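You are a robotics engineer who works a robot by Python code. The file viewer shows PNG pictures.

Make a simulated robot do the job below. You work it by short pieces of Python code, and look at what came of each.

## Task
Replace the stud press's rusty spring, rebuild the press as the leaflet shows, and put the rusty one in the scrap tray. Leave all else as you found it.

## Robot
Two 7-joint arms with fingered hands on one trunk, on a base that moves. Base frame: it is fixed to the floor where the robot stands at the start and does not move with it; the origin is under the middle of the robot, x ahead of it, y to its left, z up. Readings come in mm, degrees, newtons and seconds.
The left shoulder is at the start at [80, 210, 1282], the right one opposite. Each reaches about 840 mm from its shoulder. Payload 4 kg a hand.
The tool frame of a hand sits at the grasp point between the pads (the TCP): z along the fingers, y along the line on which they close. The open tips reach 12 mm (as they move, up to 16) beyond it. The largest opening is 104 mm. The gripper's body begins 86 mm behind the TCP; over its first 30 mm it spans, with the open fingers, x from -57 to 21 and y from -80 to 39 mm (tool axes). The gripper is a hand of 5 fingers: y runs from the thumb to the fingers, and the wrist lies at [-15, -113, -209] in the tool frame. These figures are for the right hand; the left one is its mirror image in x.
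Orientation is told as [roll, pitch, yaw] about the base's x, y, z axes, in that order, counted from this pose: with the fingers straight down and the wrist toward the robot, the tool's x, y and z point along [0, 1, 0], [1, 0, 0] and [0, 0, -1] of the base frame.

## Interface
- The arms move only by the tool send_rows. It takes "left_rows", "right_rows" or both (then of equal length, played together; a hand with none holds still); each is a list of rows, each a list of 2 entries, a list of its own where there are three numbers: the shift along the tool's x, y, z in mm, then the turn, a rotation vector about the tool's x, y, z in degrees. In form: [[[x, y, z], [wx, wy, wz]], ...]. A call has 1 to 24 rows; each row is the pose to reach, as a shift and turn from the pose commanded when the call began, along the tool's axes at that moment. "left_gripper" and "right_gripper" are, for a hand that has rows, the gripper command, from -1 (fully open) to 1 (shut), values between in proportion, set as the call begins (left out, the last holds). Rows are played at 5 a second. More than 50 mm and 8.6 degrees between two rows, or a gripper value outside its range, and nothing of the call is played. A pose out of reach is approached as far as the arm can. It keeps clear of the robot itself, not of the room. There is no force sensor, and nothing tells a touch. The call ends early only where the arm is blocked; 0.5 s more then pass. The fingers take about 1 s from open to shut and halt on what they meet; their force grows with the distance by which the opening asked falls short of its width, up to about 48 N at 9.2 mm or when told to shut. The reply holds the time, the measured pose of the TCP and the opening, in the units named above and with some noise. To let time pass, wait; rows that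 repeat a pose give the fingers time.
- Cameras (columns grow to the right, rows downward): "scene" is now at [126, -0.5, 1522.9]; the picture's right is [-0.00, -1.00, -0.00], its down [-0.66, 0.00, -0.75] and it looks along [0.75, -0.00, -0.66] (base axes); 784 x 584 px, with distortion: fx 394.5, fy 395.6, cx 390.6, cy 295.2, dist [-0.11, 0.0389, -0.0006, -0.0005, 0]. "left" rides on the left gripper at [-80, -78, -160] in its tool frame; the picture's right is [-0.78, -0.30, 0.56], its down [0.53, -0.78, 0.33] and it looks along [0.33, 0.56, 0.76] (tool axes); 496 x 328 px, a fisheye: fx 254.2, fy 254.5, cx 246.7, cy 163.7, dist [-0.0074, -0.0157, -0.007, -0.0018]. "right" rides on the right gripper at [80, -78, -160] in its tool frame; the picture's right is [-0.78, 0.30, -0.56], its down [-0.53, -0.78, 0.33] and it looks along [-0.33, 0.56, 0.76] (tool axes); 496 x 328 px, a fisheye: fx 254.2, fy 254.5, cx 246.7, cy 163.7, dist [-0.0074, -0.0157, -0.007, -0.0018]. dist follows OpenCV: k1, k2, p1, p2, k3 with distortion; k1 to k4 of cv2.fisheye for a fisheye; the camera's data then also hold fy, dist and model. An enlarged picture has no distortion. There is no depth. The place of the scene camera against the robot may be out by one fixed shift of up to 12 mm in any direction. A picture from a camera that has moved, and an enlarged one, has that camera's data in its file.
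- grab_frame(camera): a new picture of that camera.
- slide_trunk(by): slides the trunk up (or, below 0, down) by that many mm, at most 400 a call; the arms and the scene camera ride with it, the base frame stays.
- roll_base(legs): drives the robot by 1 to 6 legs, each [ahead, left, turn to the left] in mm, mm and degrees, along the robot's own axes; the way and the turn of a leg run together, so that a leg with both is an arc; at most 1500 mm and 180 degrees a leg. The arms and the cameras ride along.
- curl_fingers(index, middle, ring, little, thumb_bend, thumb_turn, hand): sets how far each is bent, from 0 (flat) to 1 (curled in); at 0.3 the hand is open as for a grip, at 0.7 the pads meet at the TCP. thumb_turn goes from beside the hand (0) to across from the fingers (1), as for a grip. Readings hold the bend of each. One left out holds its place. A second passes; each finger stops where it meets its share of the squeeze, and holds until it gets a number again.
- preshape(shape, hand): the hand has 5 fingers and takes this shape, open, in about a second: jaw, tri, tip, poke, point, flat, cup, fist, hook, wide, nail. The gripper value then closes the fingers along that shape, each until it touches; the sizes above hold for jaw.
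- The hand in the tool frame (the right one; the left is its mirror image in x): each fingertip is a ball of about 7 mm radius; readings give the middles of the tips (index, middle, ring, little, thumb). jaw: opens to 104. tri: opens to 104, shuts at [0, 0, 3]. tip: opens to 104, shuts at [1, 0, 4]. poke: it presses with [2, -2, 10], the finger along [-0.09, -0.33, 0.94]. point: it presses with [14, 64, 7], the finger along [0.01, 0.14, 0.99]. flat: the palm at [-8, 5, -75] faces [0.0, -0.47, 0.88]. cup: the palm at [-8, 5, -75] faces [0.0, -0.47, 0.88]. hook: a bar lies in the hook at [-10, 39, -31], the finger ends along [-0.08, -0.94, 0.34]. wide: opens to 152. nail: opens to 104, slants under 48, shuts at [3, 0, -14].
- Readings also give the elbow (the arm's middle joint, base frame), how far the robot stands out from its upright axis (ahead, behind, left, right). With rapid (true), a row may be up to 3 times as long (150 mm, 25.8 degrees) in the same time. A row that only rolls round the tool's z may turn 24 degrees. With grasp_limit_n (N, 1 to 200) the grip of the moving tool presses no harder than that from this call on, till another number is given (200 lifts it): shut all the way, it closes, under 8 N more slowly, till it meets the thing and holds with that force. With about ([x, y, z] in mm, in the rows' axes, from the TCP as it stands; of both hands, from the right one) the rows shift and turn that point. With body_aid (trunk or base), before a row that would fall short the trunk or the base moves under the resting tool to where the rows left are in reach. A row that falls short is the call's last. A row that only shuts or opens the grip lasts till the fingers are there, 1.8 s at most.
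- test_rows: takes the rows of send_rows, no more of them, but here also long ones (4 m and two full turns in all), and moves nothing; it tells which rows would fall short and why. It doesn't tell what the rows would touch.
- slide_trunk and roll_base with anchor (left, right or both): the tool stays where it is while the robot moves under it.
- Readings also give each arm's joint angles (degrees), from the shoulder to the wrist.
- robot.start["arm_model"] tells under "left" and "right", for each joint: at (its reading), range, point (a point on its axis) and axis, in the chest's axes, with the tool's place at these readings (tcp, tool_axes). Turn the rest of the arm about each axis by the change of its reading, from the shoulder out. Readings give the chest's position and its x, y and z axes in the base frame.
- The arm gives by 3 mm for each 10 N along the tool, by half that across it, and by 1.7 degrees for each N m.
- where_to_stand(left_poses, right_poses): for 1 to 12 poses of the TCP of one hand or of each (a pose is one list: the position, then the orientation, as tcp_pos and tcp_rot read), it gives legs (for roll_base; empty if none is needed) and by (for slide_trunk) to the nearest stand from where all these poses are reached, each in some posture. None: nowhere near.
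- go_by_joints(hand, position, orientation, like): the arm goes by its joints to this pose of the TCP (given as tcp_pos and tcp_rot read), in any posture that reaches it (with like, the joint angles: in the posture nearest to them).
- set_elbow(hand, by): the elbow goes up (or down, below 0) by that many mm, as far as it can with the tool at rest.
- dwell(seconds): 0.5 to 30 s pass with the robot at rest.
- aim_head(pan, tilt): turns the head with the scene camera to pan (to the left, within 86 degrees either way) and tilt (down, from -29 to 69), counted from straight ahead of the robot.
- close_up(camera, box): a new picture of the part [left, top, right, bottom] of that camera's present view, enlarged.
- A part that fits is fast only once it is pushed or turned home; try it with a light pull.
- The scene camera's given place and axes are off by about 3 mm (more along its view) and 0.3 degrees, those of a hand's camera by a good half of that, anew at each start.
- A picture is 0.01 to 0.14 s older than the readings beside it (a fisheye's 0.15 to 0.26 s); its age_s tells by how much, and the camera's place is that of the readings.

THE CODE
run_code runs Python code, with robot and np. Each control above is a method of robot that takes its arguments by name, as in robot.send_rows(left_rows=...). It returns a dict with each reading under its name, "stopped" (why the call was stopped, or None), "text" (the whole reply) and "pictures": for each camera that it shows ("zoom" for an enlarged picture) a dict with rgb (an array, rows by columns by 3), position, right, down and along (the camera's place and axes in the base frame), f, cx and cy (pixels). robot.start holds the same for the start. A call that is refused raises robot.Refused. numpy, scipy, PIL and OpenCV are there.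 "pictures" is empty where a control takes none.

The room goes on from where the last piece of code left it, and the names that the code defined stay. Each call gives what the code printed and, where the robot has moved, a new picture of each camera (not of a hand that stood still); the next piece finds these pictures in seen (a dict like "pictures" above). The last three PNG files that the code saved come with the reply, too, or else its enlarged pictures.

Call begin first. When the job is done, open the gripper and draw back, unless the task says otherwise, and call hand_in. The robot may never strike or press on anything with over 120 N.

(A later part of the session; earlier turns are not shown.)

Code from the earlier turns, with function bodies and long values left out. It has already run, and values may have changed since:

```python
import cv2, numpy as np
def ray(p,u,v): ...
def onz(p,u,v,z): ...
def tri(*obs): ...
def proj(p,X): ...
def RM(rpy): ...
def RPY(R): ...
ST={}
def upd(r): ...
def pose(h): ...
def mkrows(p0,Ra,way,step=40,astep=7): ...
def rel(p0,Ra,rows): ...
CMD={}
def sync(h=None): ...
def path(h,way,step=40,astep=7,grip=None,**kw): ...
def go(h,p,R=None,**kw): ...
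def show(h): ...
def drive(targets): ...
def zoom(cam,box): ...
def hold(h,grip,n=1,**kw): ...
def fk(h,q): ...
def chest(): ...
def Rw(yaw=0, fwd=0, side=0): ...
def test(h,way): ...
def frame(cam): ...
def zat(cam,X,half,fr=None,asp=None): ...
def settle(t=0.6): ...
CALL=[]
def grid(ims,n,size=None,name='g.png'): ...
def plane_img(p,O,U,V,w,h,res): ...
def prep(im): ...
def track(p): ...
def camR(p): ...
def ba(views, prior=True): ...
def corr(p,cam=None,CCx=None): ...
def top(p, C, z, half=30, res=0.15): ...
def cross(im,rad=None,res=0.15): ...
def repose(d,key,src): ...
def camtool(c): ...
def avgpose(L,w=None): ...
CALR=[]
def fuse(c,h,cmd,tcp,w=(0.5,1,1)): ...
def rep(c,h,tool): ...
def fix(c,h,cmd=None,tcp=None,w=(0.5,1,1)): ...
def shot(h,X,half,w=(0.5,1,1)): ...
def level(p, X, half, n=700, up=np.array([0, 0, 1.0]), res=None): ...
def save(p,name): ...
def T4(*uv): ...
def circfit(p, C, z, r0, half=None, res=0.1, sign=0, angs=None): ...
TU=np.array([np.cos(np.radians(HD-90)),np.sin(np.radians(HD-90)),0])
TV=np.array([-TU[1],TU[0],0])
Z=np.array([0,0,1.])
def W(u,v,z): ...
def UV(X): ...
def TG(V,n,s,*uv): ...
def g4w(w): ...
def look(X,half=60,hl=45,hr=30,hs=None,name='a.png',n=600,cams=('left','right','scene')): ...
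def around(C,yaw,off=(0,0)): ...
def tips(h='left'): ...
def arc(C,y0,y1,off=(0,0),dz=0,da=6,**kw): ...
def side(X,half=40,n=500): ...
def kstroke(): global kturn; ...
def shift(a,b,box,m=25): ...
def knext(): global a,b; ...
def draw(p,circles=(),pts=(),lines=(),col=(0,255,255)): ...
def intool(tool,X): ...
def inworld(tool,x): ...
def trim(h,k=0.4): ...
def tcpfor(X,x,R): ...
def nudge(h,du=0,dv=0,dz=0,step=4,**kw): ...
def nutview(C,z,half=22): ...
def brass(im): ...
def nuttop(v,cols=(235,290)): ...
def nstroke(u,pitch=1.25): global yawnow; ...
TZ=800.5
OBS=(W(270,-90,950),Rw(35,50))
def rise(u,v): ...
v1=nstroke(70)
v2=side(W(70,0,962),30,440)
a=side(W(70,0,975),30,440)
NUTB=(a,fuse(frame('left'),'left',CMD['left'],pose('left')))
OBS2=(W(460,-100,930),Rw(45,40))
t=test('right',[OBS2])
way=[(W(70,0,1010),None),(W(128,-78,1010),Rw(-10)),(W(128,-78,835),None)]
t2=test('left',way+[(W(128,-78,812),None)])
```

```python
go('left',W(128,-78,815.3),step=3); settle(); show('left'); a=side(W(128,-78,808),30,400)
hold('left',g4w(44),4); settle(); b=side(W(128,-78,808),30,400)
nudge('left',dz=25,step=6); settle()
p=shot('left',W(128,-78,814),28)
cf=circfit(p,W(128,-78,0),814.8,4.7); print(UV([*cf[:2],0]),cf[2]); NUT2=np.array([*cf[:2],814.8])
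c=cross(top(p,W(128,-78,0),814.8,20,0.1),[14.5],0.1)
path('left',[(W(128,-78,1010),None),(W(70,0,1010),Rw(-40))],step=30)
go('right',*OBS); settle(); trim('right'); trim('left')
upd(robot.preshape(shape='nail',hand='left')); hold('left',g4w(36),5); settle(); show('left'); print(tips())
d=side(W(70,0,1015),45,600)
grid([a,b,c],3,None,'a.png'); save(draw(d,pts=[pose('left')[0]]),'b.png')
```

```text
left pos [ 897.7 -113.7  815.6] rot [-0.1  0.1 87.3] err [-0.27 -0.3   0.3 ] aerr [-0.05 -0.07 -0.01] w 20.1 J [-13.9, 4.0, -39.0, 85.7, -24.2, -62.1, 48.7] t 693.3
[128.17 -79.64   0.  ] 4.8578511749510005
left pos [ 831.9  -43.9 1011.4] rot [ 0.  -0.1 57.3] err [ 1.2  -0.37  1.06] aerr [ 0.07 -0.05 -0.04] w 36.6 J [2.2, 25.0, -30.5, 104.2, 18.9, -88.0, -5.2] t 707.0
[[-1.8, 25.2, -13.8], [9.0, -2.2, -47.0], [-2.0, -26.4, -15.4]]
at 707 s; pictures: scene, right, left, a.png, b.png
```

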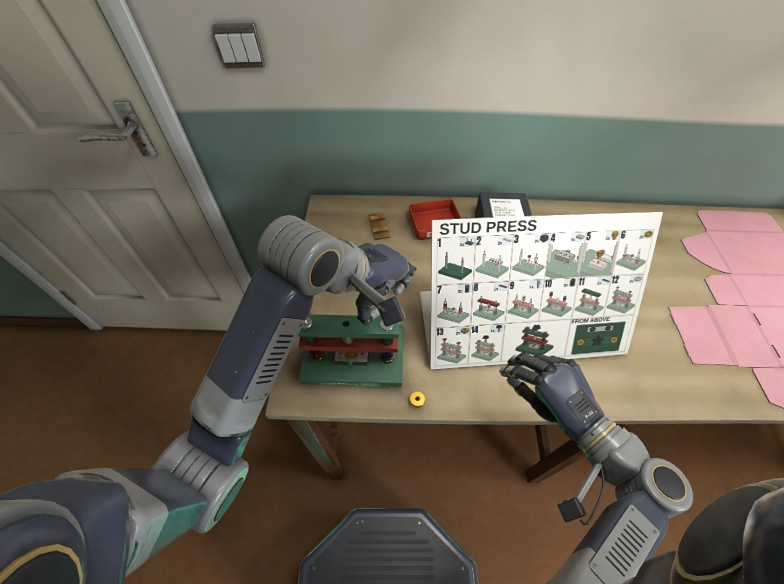

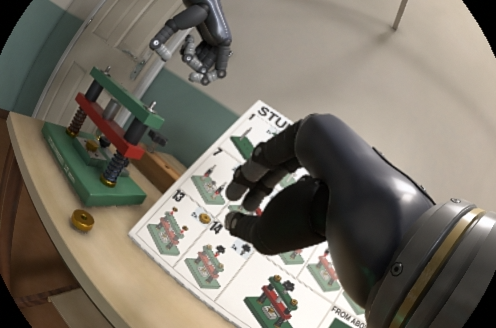

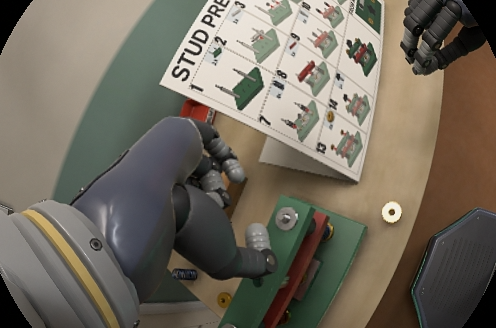

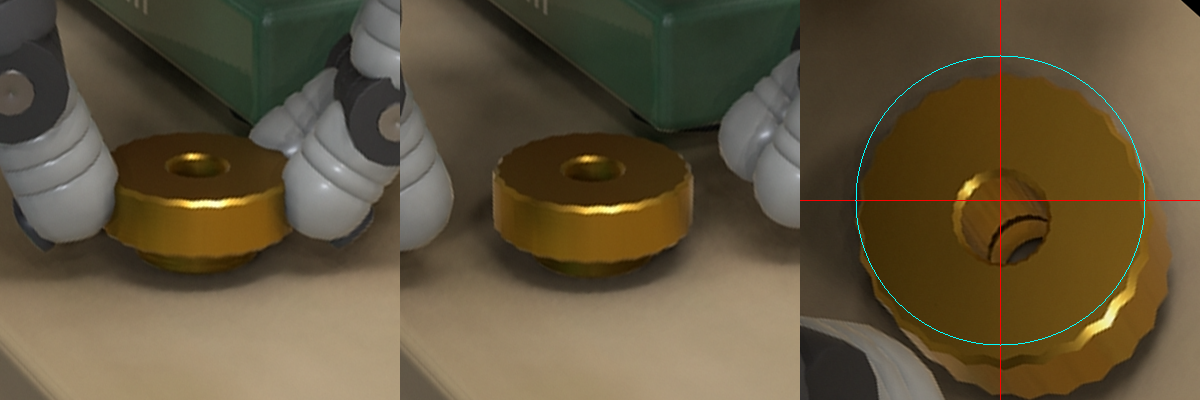

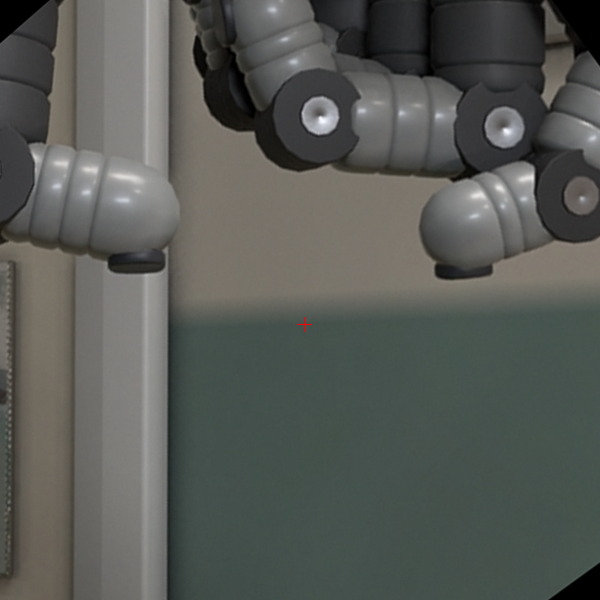

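```python
NAIL=np.array([-2.3,-0.4,-7.0])
def nailpose(X,yaw): R=Rw(yaw); return np.array(X)-R@NAIL,R
hold('left',g4w(32),5)
go('left',*nailpose(W(70,0,975),-45),step=15); settle(); trim('left')
p=shot('left',W(70,0,954),25); cf=circfit(p,W(70,0,0),954,11.6,angs=np.arange(0,360,4)); print(UV([*cf[:2],0]),cf[2])
im1=cross(top(p,W(70,0,0),954,22,0.1),[12],0.1)
go('left',*nailpose(W(70,0,956),-45),step=4); settle(); show('left'); print(tips())
V=look(W(70,0,957),32)
save(im1,'b.png')
```

```text
[69.81 -0.52  0.  ] 11.836196006305245
left pos [829.6 -42.4 949.5] rot [-0.1  0.  52.2] err [ 0.64 -0.72  0.5 ] aerr [-0.06 -0.08 -0.1 ] w 32.8 J [4.6, 18.9, -31.0, 97.5, 20.9, -78.0, -15.9] t 712.5
[[-2.9, 23.7, -13.5], [9.4, -3.9, -47.1], [-2.3, -23.5, -15.8]]
at 713 s; pictures: scene, left, a.png, b.png
```

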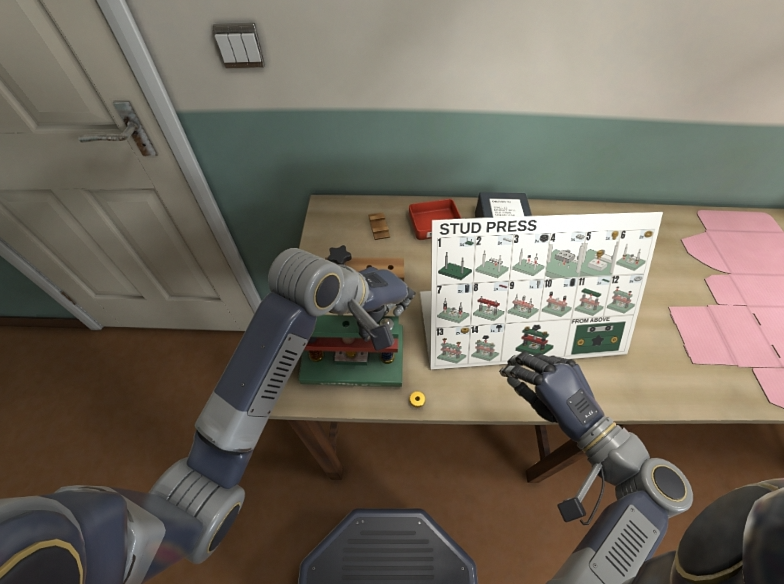

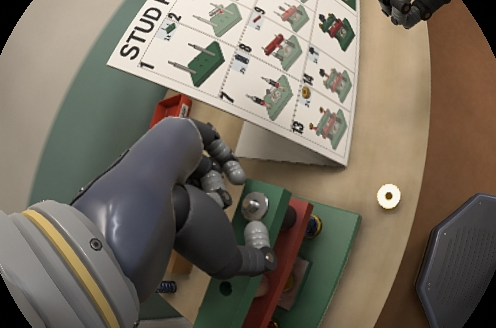

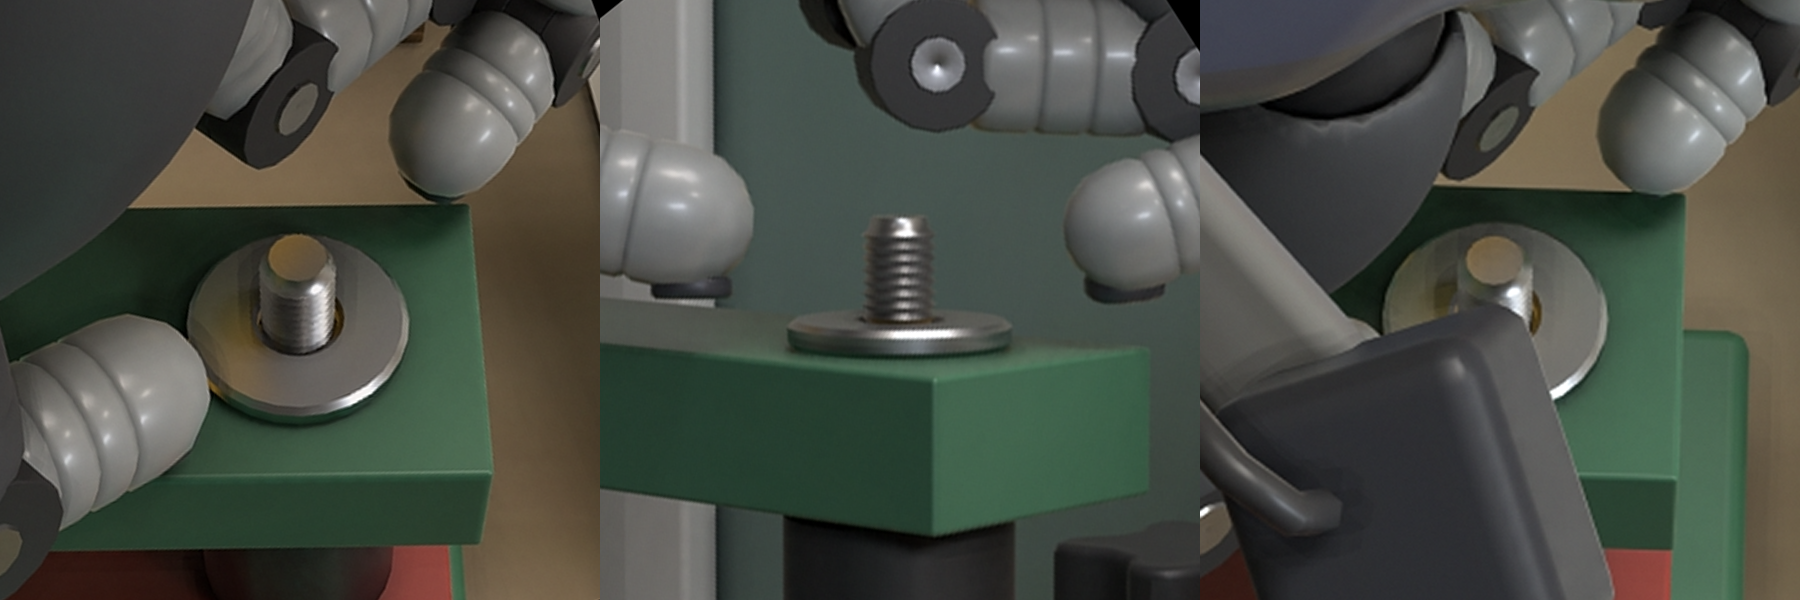

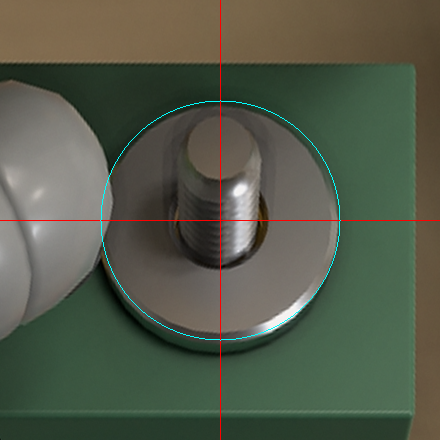

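```python
nudge('left',-0.6,-0.6,0); nudge('left',dz=-6,step=2); settle(); show('left'); a=side(W(70,0,957),32,600)
hold('left',1,6,grasp_limit_n=5); settle(); show('left'); print(tips()); b=side(W(70,0,957),32,600)
grid([a,b,level(shot('left',W(70,0,957),35),W(70,0,957),32,600)],3,None,'a.png')
```

```text
left pos [829.5 -40.  943.4] rot [ 0.  -0.1 52.1] err [1.06 2.35 0.4 ] aerr [ 0.08 -0.06 -0.2 ] w 32.3 J [4.9, 18.1, -31.0, 97.0, 20.8, -76.8, -16.7] t 715.0
left pos [829.  -40.1 943.4] rot [ 0.   0.  52.1] err [0.56 2.25 0.4 ] aerr [ 0.   0.  -0.2] w 18.1 J [4.9, 18.2, -30.9, 97.0, 20.8, -77.0, -16.6] t 717.6
[[-3.0, 16.4, -14.6], [9.7, -3.1, -57.4], [-1.5, -19.0, -15.0]]
at 718 s; pictures: scene, left, a.png
```

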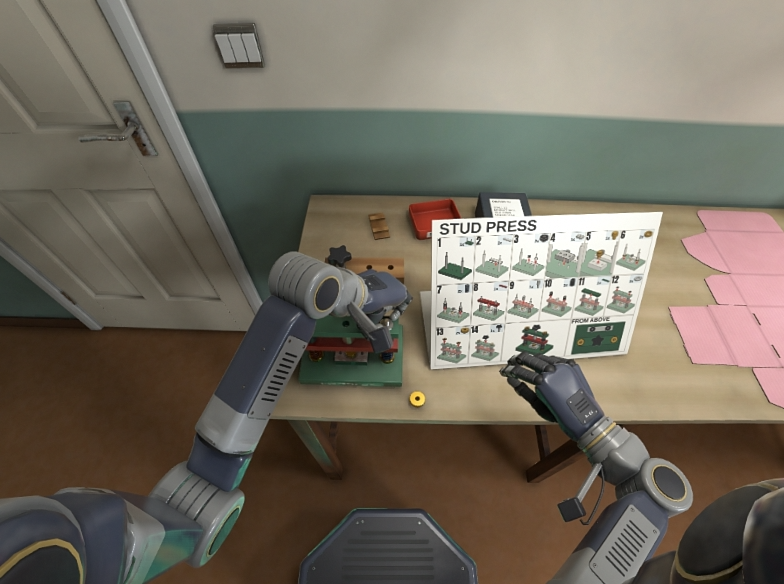

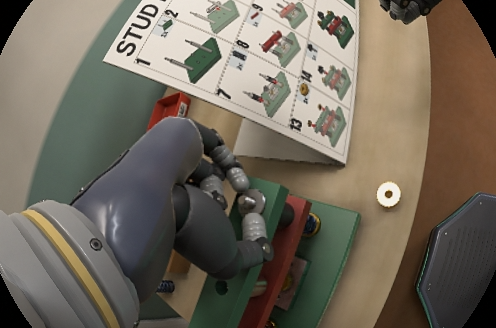

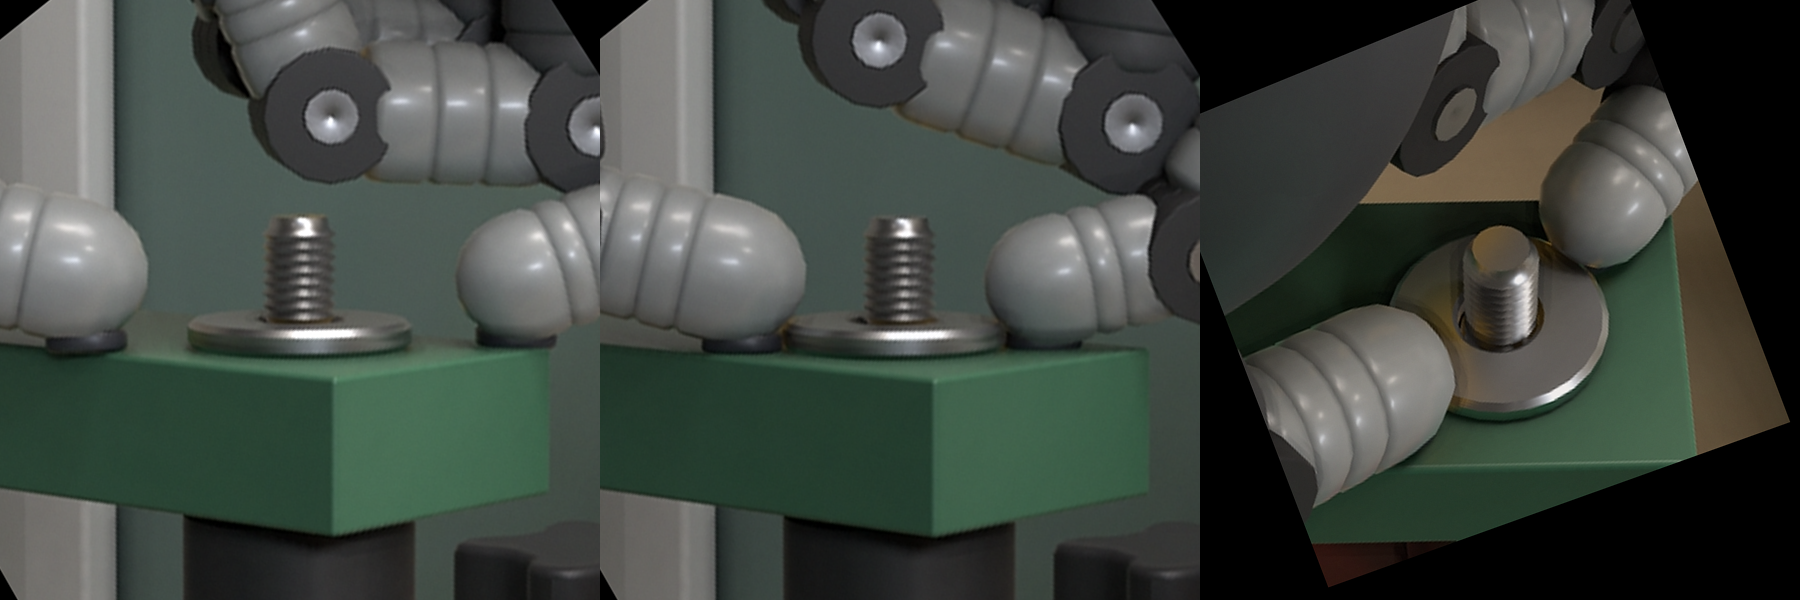

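```python
nudge('left',dz=7,step=2); settle(1.0); show('left'); print(tips()); b=side(W(70,0,957),32,600)
grid([b,level(shot('left',W(70,0,957),35),W(70,0,957),32,600)],2,None,'a.png')
```

```text
left pos [828.9 -43.1 949.1] rot [ 0.   0.  52.2] err [ 0.46 -0.75 -0.9 ] aerr [ 0.   0.  -0.1] w 17.5 J [4.7, 18.8, -30.9, 97.6, 20.8, -78.0, -16.0] t 719.7
[[-2.8, 16.2, -12.9], [8.4, -3.6, -54.6], [-1.5, -19.0, -15.0]]
at 720 s; pictures: scene, left, a.png
```

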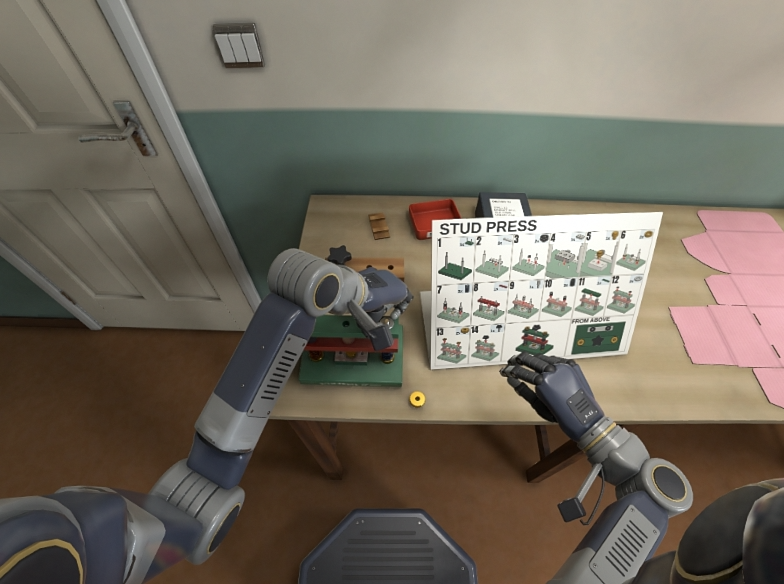

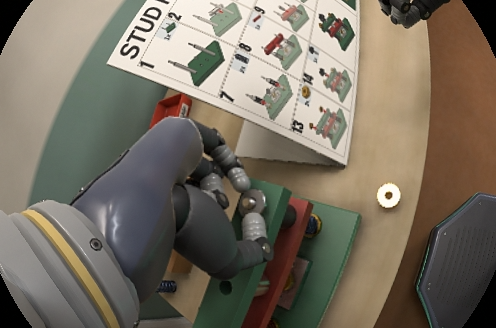

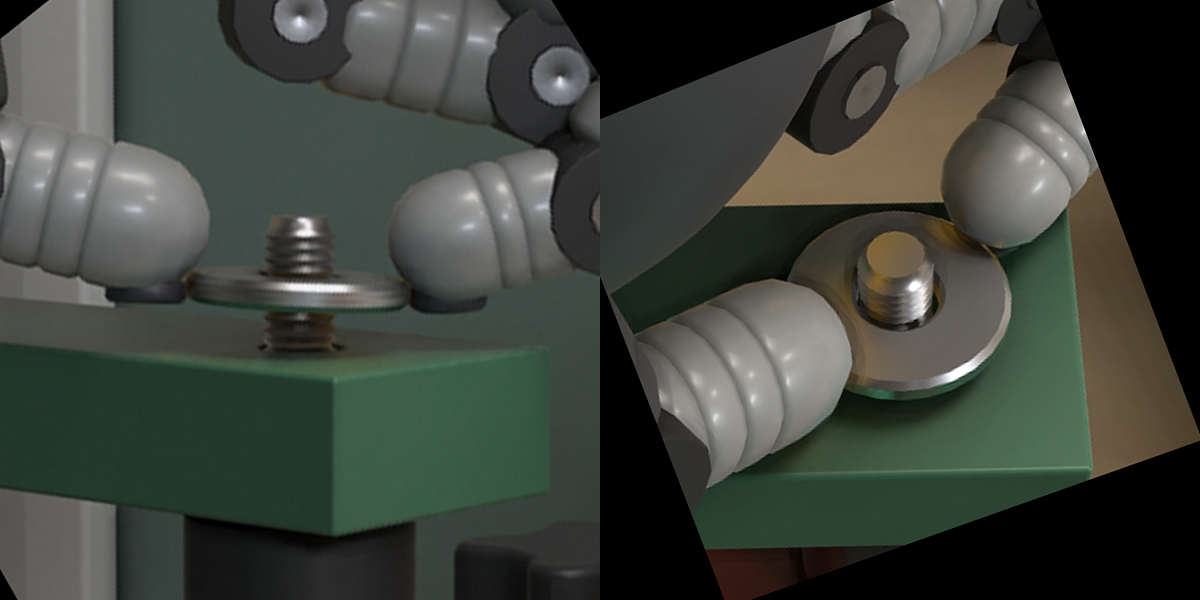

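```python
nudge('left',dz=20,step=3); settle(1.0); show('left'); print(tips())
a=side(W(70,0,970),32,500)
ps=shot('scene',W(250,-60,805),120)
def tmap(p,u0,u1,v0,v1,z,res=0.4):
    im=plane_img(p,W(u0,v1,z),TU,-TV,int((u1-u0)/res),int((v1-v0)/res),res)[0].copy()
    for u in range(int(np.ceil(u0/50)*50),int(u1),50):
        x=int((u-u0)/res); cv2.line(im,(x,0),(x,im.shape[0]),(255,0,0),1); cv2.putText(im,str(u),(x+2,12),0,0.4,(255,0,0))
    for v in range(int(np.ceil(v0/50)*50),int(v1),50):
        y=int((v1-v)/res); cv2.line(im,(0,y),(im.shape[1],y),(255,0,0),1); cv2.putText(im,str(v),(2,y-2),0,0.4,(255,0,0))
    return im
save(tmap(ps,60,460,-150,50,TZ),'b.png')
obs=[]
for d in (CALL[0],CALL[2],CALR[0],CALR[3]):
    h='left' if any(d is e for e in CALL) else 'right'
    obs.append(level(fix(d['leaf'],h,d['cmd'],d['tcp']),[912,-57,812],30,300))
grid(obs,4,None,'c.png'); save(a,'a.png')
```

```text
left pos [828.7 -42.4 969.4] rot [ 0.   0.  52.2] err [ 0.26 -0.05 -0.6 ] aerr [ 0.   0.  -0.1] w 17.4 J [4.2, 20.9, -30.5, 99.5, 21.5, -81.5, -14.5] t 722.4
[[-2.8, 16.2, -12.9], [8.4, -3.6, -54.6], [-1.5, -19.0, -15.0]]
at 722 s; pictures: scene, left, b.png, c.png, a.png
```

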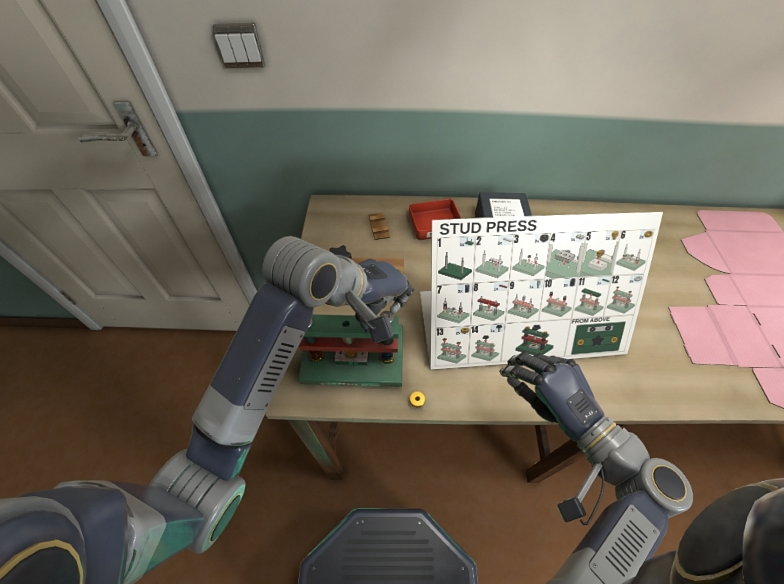

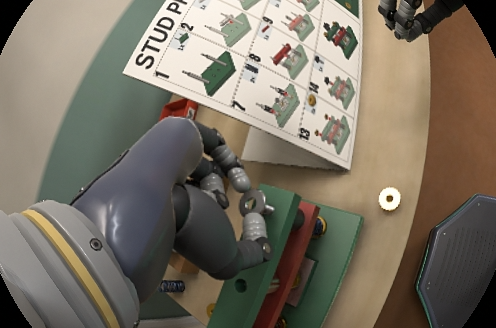

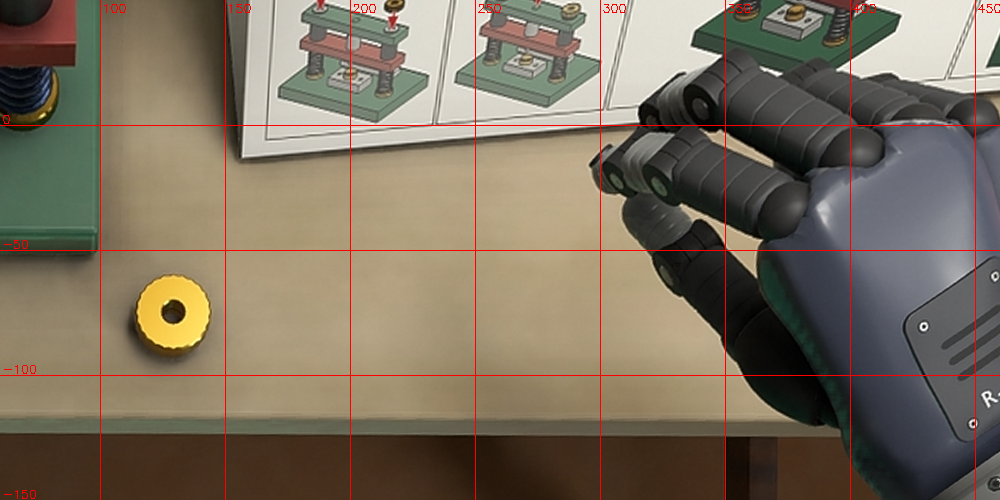

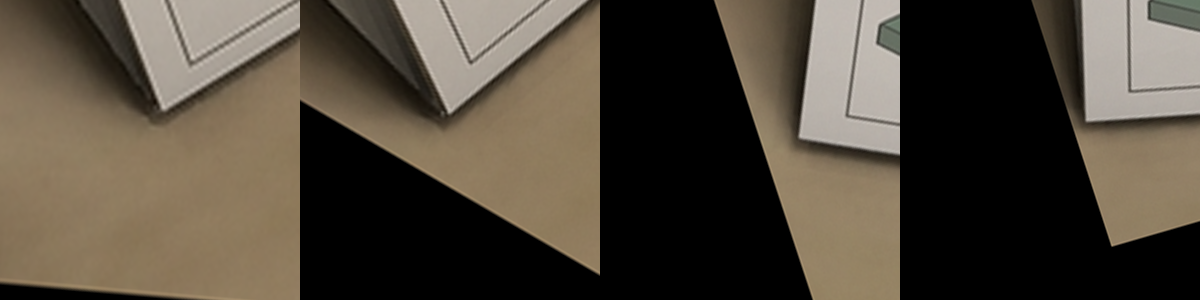

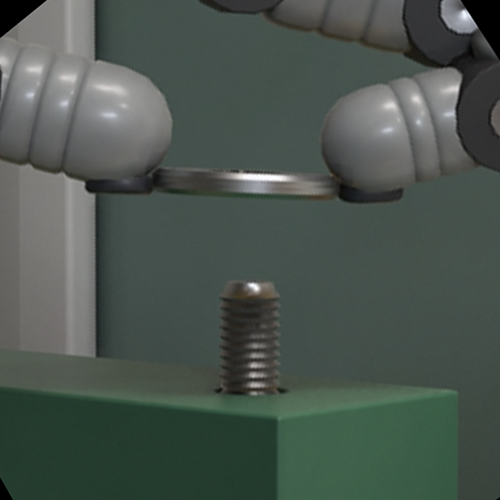

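```python
OBS2=(W(470,-110,915),Rw(42,42))
t=test('right',[OBS2]); print(t.split('\n')[0])
if not t.startswith('every'): OBS2=(W(460,-100,930),Rw(45,40))
go('right',*OBS2); settle(); trim('right')
WA2=W(172,-75,TZ)
path('left',[nailpose(W(70,0,985),-45),nailpose(W(172,-75,985),0),nailpose(W(172,-75,830),0)],step=12,astep=4); settle(); trim('left')
go('left',*nailpose(WA2+Z*4,0),step=4); settle(); show('left'); print(tips())
V=look(WA2+Z*5,32,cams=('left','right'))
```

```text
every row is in reach
left pos [ 940.  -105.3  797.4] rot [ 0.1 -0.2 97.5] err [ 1.1  -0.57 -0.1 ] aerr [0.19 0.12 0.2 ] w 17.4 J [-26.0, 15.4, -41.5, 72.2, -25.3, -69.9, 72.7] t 734.6
[[-2.8, 16.2, -12.9], [8.4, -3.6, -54.6], [-1.5, -19.0, -15.0]]
at 735 s; pictures: scene, right, left, a.png
```

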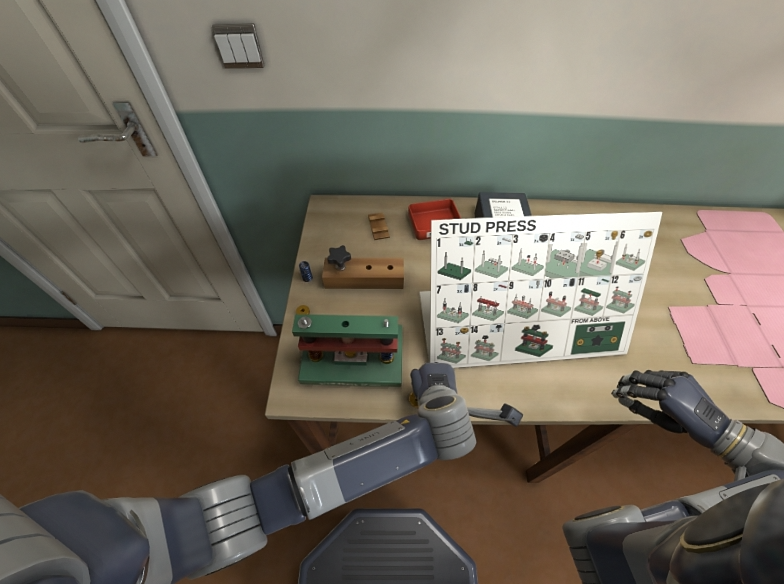

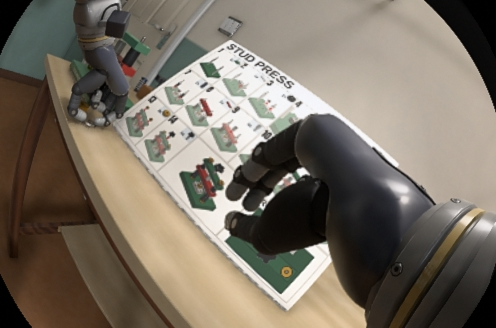

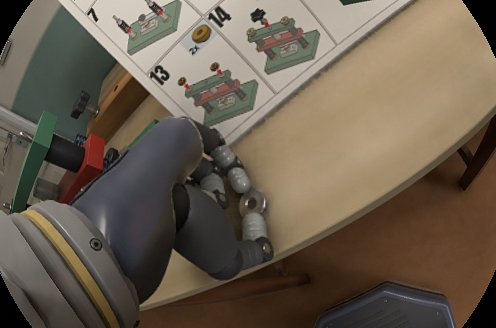

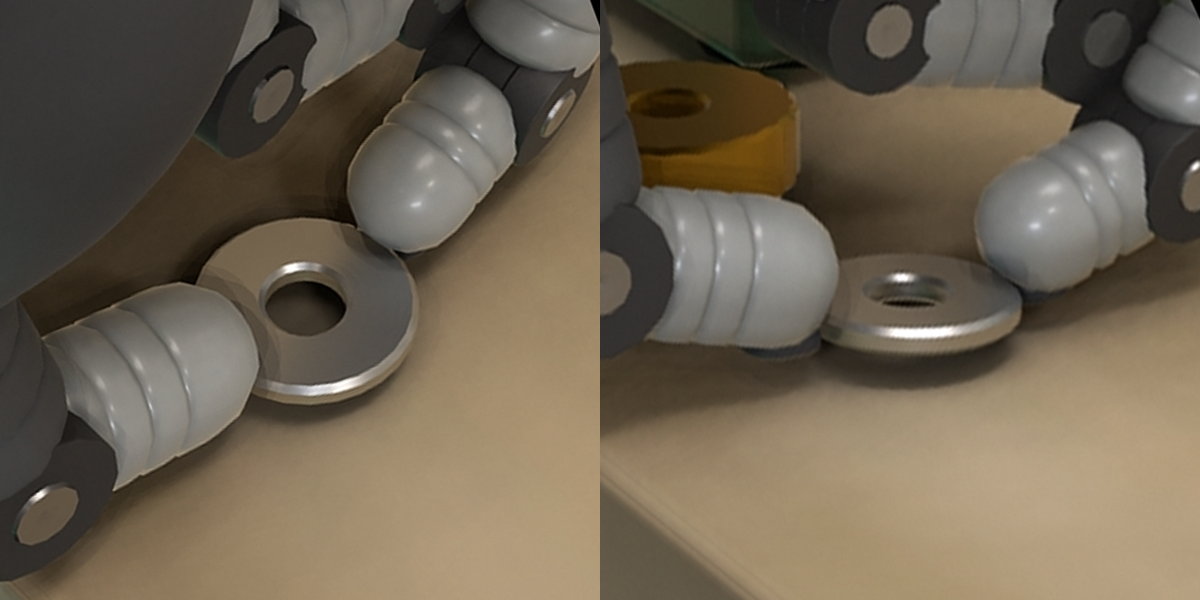

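```python
nudge('left',dz=-3.5,step=1.5); settle(); a=side(WA2+Z*5,32,500)
hold('left',g4w(32),5); settle(); b=side(WA2+Z*5,32,500)
nudge('left',dz=20,step=4); settle()
p=shot('left',WA2,28); cf=circfit(p,WA2,TZ+2.3,11.6); print(UV([*cf[:2],0]),cf[2]); WA2=np.array([*cf[:2],TZ])
c=cross(top(p,WA2,TZ+2.3,25,0.1),[12],0.1)
grid([a,b,c],3,(500,500),'b.png')
path('left',[nailpose(W(172,-75,1000),0),nailpose(W(-70,0,1000),-45)],step=30)
go('right',*OBS); settle(); trim('right'); trim('left')
go('left',*nailpose(W(-70,0,975),-45),step=10); settle(); trim('left')
p=shot('left',W(-70,0,954),25); cf=circfit(p,W(-70,0,0),954,11.6); print(UV([*cf[:2],0]),cf[2],UV(inworld(p['tool'],NAIL)))
go('left',*nailpose(W(-70.5,-0.5,956),-45),step=4); settle(); show('left'); print(tips())
V=look(W(-70,0,957),32,cams=('left','right'))
```

```text
[173.21 -74.98   0.  ] 11.966133382255832
[-70.09  -0.52   0.  ] 11.842570591815218 [-70.05  -0.16 973.89]
left pos [690.5 -59.5 949.1] rot [ 0.  -0.2 52.2] err [0.84 0.53 0.1 ] aerr [ 0.16 -0.12 -0.1 ] w 32.9 J [20.3, 14.0, -18.7, 101.5, 30.8, -87.3, -41.0] t 751.7
[[-1.8, 23.6, -14.2], [9.0, -2.6, -48.1], [-2.1, -23.7, -15.5]]
at 752 s; pictures: scene, right, left, b.png, a.png
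```

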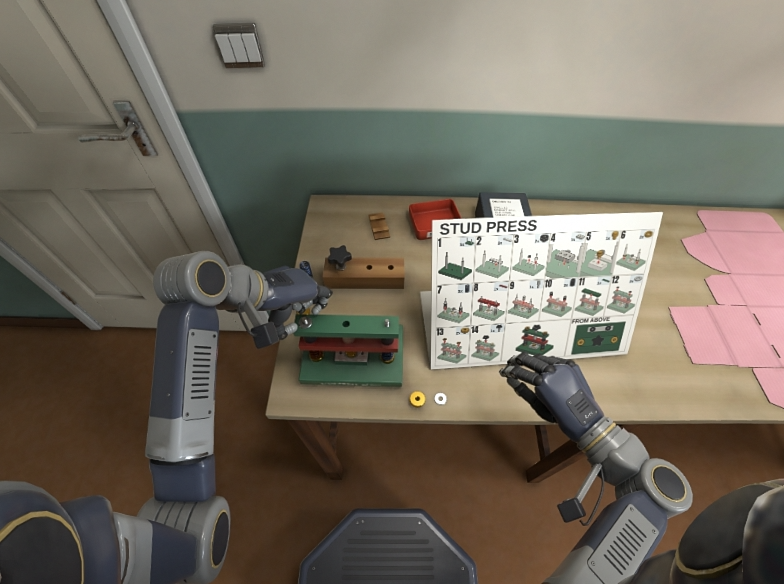

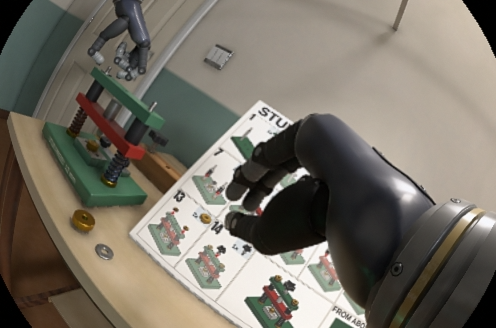

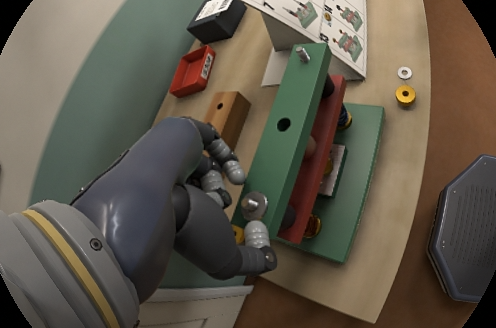

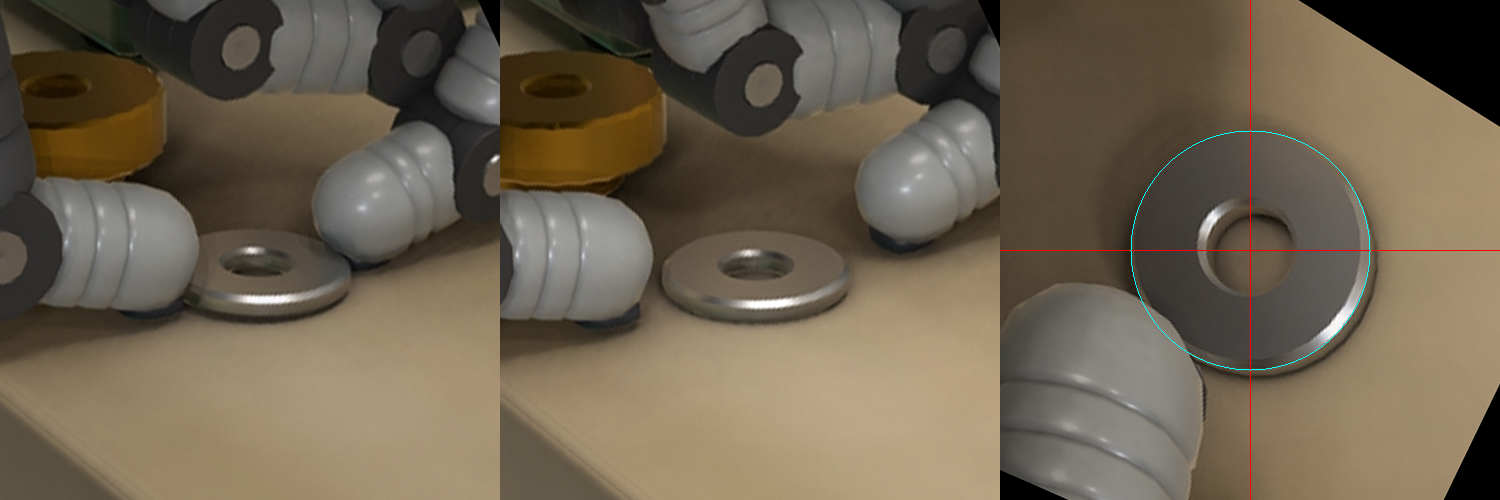

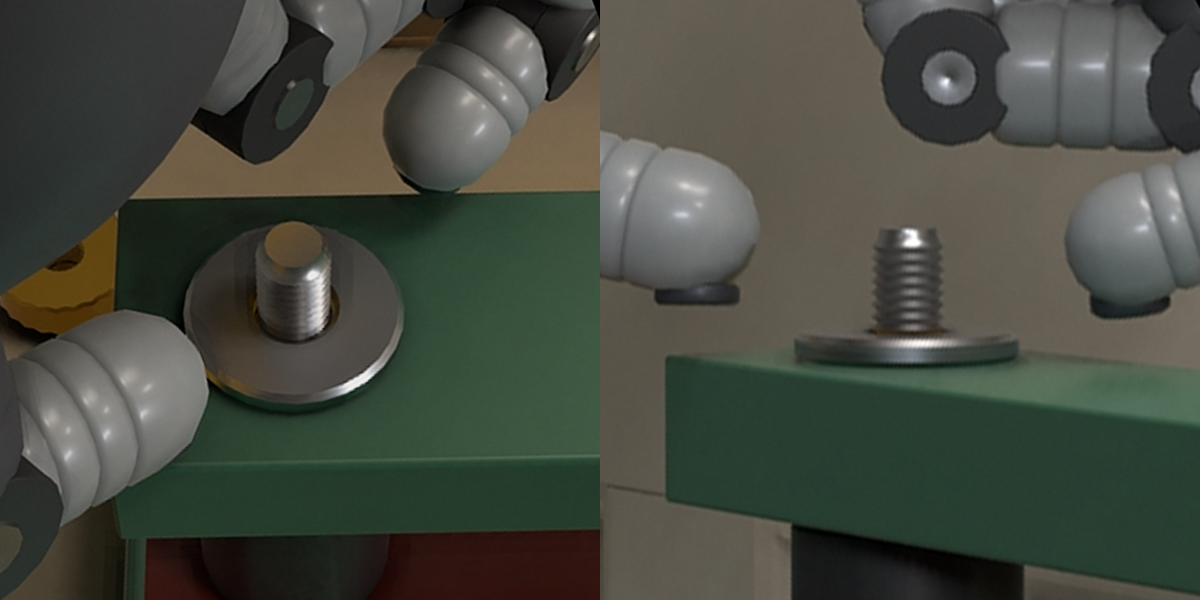

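```python
nudge('left',-0.5,-0.5,0); nudge('left',dz=-6.5,step=2); settle(); a=side(W(-70,0,957),32,500)
hold('left',1,6,grasp_limit_n=5); settle(); print(tips(),ST['left_grip_width']); b=side(W(-70,0,957),32,500)
nudge('left',dz=7,step=2); settle(1.0); print(tips(),ST['left_grip_width']); c=side(W(-70,0,957),32,500)
grid([a,b,c],3,None,'a.png')
```

```text
[[-3.4, 16.2, -13.7], [8.4, -2.2, -57.4], [-2.4, -17.9, -14.7]] 19.2
[[-3.3, 16.5, -12.7], [8.4, -2.2, -57.4], [-2.4, -17.9, -14.7]] 18.0
at 758 s; pictures: scene, left, a.png
```

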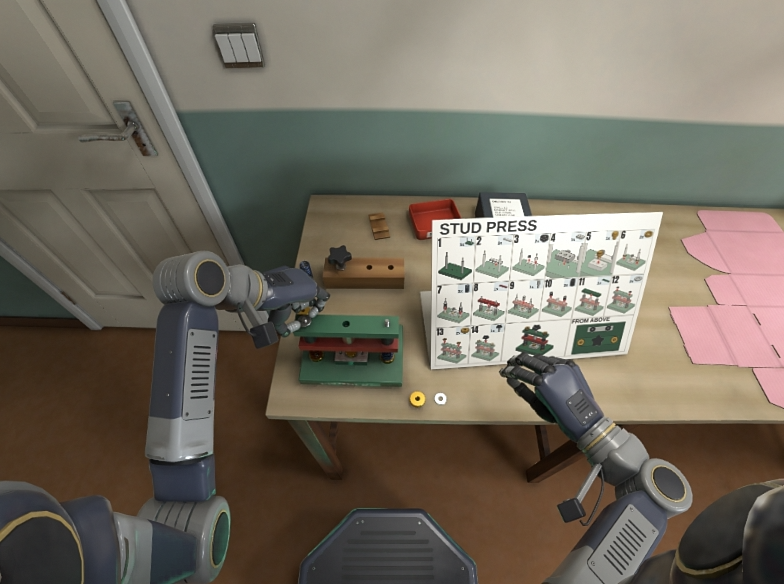

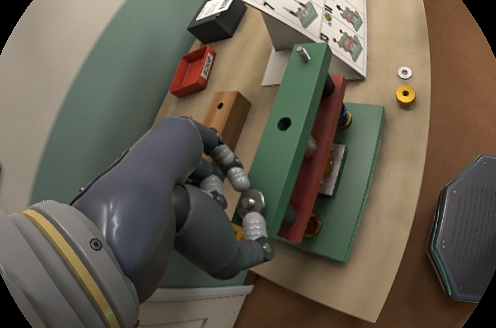

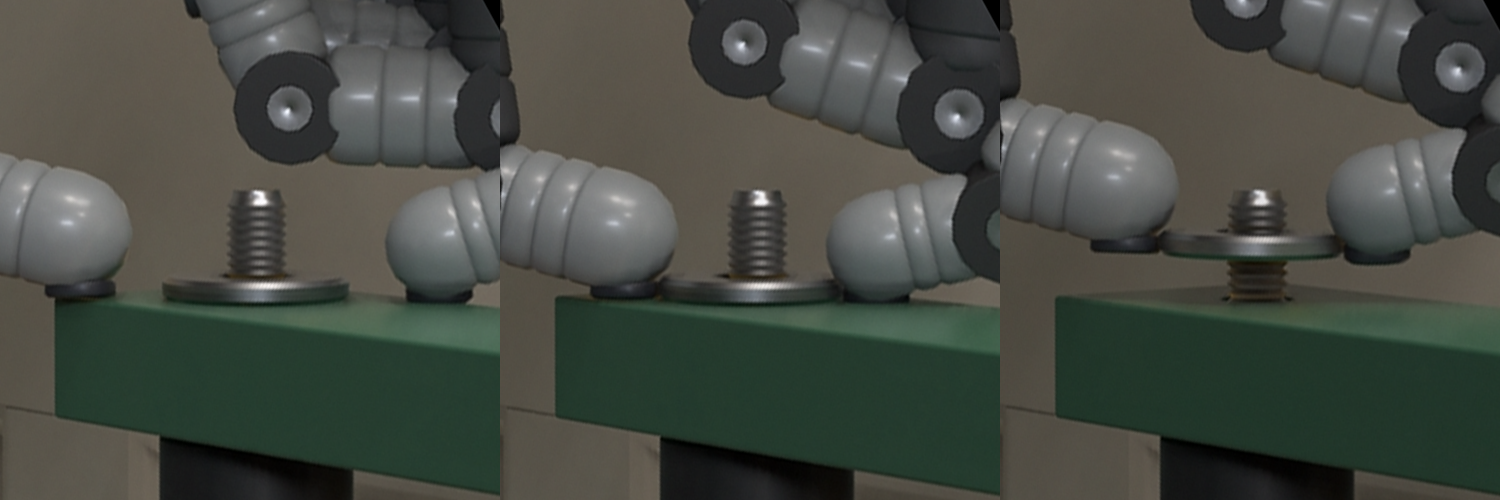

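```python
nudge('left',dz=30,step=3)
go('right',*OBS2); settle(); trim('right')
WA1=W(207,-75,TZ)
path('left',[nailpose(W(-70,0,995),-45),nailpose(W(207,-75,995),0),nailpose(W(207,-75,830),0)],step=13,astep=4); settle(); trim('left')
go('left',*nailpose(WA1+Z*4,0),step=4); settle(); show('left'); print(tips())
a=side(WA1+Z*5,32,500)
if 14<ST['left_grip_width']<22:
    nudge('left',dz=-3.5,step=1.5); settle()
    hold('left',g4w(32),5); settle(); b=side(WA1+Z*5,32,500)
    nudge('left',dz=20,step=4); settle()
    p=shot('left',WA1,28); cf=circfit(p,WA1,TZ+2.3,11.6); print(UV([*cf[:2],0]),cf[2]); WA1=np.array([*cf[:2],TZ])
    c=cross(top(p,WA1,TZ+2.3,25,0.1),[12],0.1)
    grid([a,b,c],3,(500,500),'b.png')
```

```text
left pos [974.6 -99.8 797.4] rot [-0.2  0.1 97.4] err [ 0.98  0.49 -0.1 ] aerr [-0.07 -0.21  0.1 ] w 18.6 J [-32.6, 21.8, -41.6, 65.7, -21.9, -71.4, 77.8] t 775.3
[[-2.8, 16.4, -14.2], [8.7, -2.7, -54.5], [-2.3, -17.4, -15.0]]
[205.89 -75.78   0.  ] 11.512061405631194
at 781 s; pictures: scene, right, left, b.png
```

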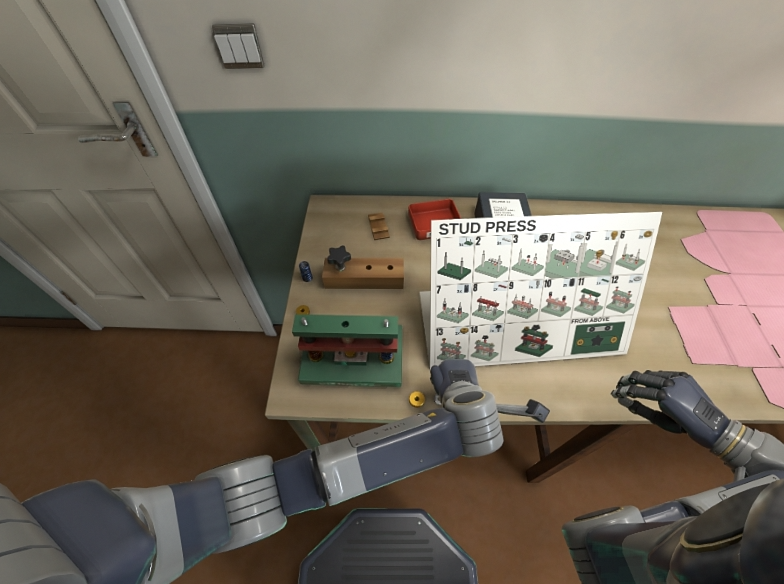

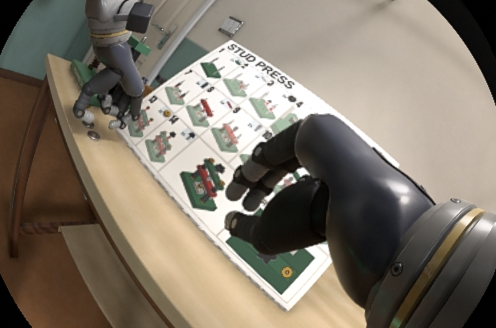

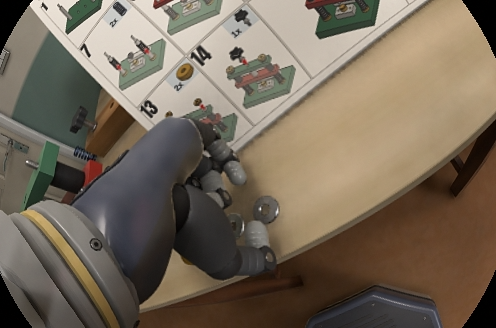

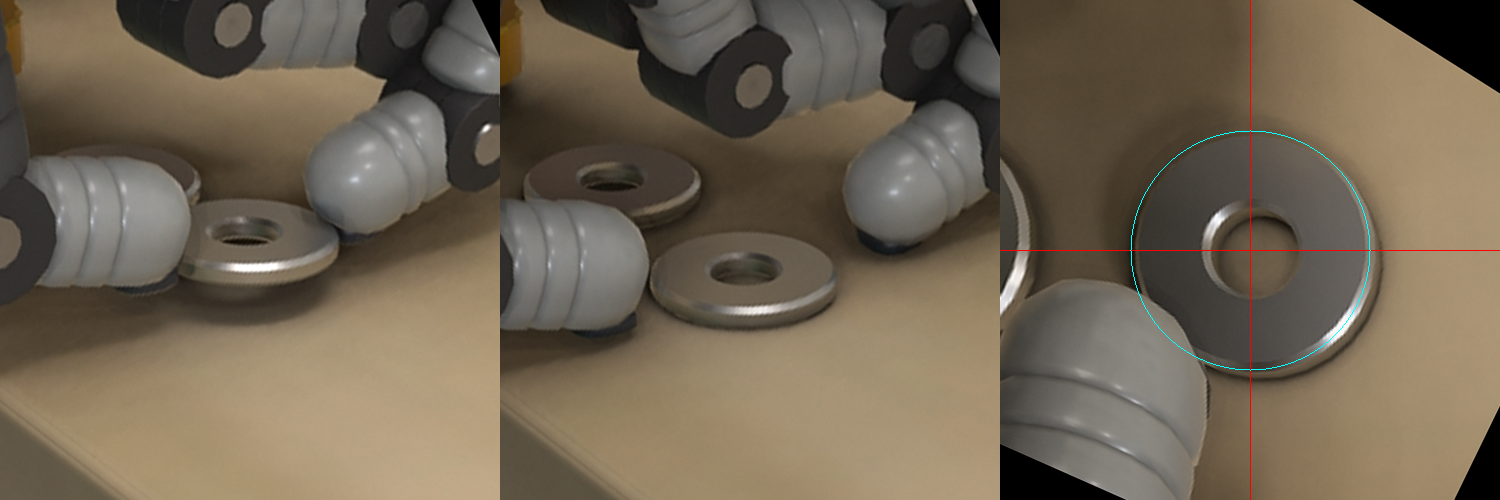

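```python
print(test('left',[(W(207,-75,900),Rw(0)),(W(325,-65,900),Rw(0)),(W(325,-65,812),Rw(0))]).split('\n')[0])
OBS3=(W(590,-90,930),Rw(25,35))
print(test('right',[OBS3]).split('\n')[0])
path('left',[nailpose(W(207,-75,1020),0),(W(0,0,1020),Rw(0))],step=30)
upd(robot.preshape(shape='tri',hand='left')); hold('left',g4w(52),5)
go('right',*OBS); settle(); trim('right'); trim('left')
go('left',W(0,0,985),step=10); settle(); trim('left')
p=shot('left',W(0,0,952),90); save(tmap(p,-100,100,-40,40,951.5,0.15),'b.png'); print(UV(p['tool'][0]))
go('left',W(0,0,949.5),step=6); settle(); show('left'); print(tips())
V=look(W(0,0,948),45)
```

```text
every row is in reach
every row is in reach
[ -0.75   0.4  985.86]
left pos [762.7 -52.8 950.4] rot [-0.3  0.1 97.4] err [ 1.6 -0.5  0.9] aerr [-0.01 -0.1   0.03] w 52.3 J [1.9, 10.9, -30.0, 105.9, -11.1, -82.2, 26.7] t 794.5
[[-8.3, 33.1, 4.5], [9.2, 32.6, 4.2], [0.3, -33.8, 2.6]]
at 794 s; pictures: scene, right, left, b.png, a.png
```

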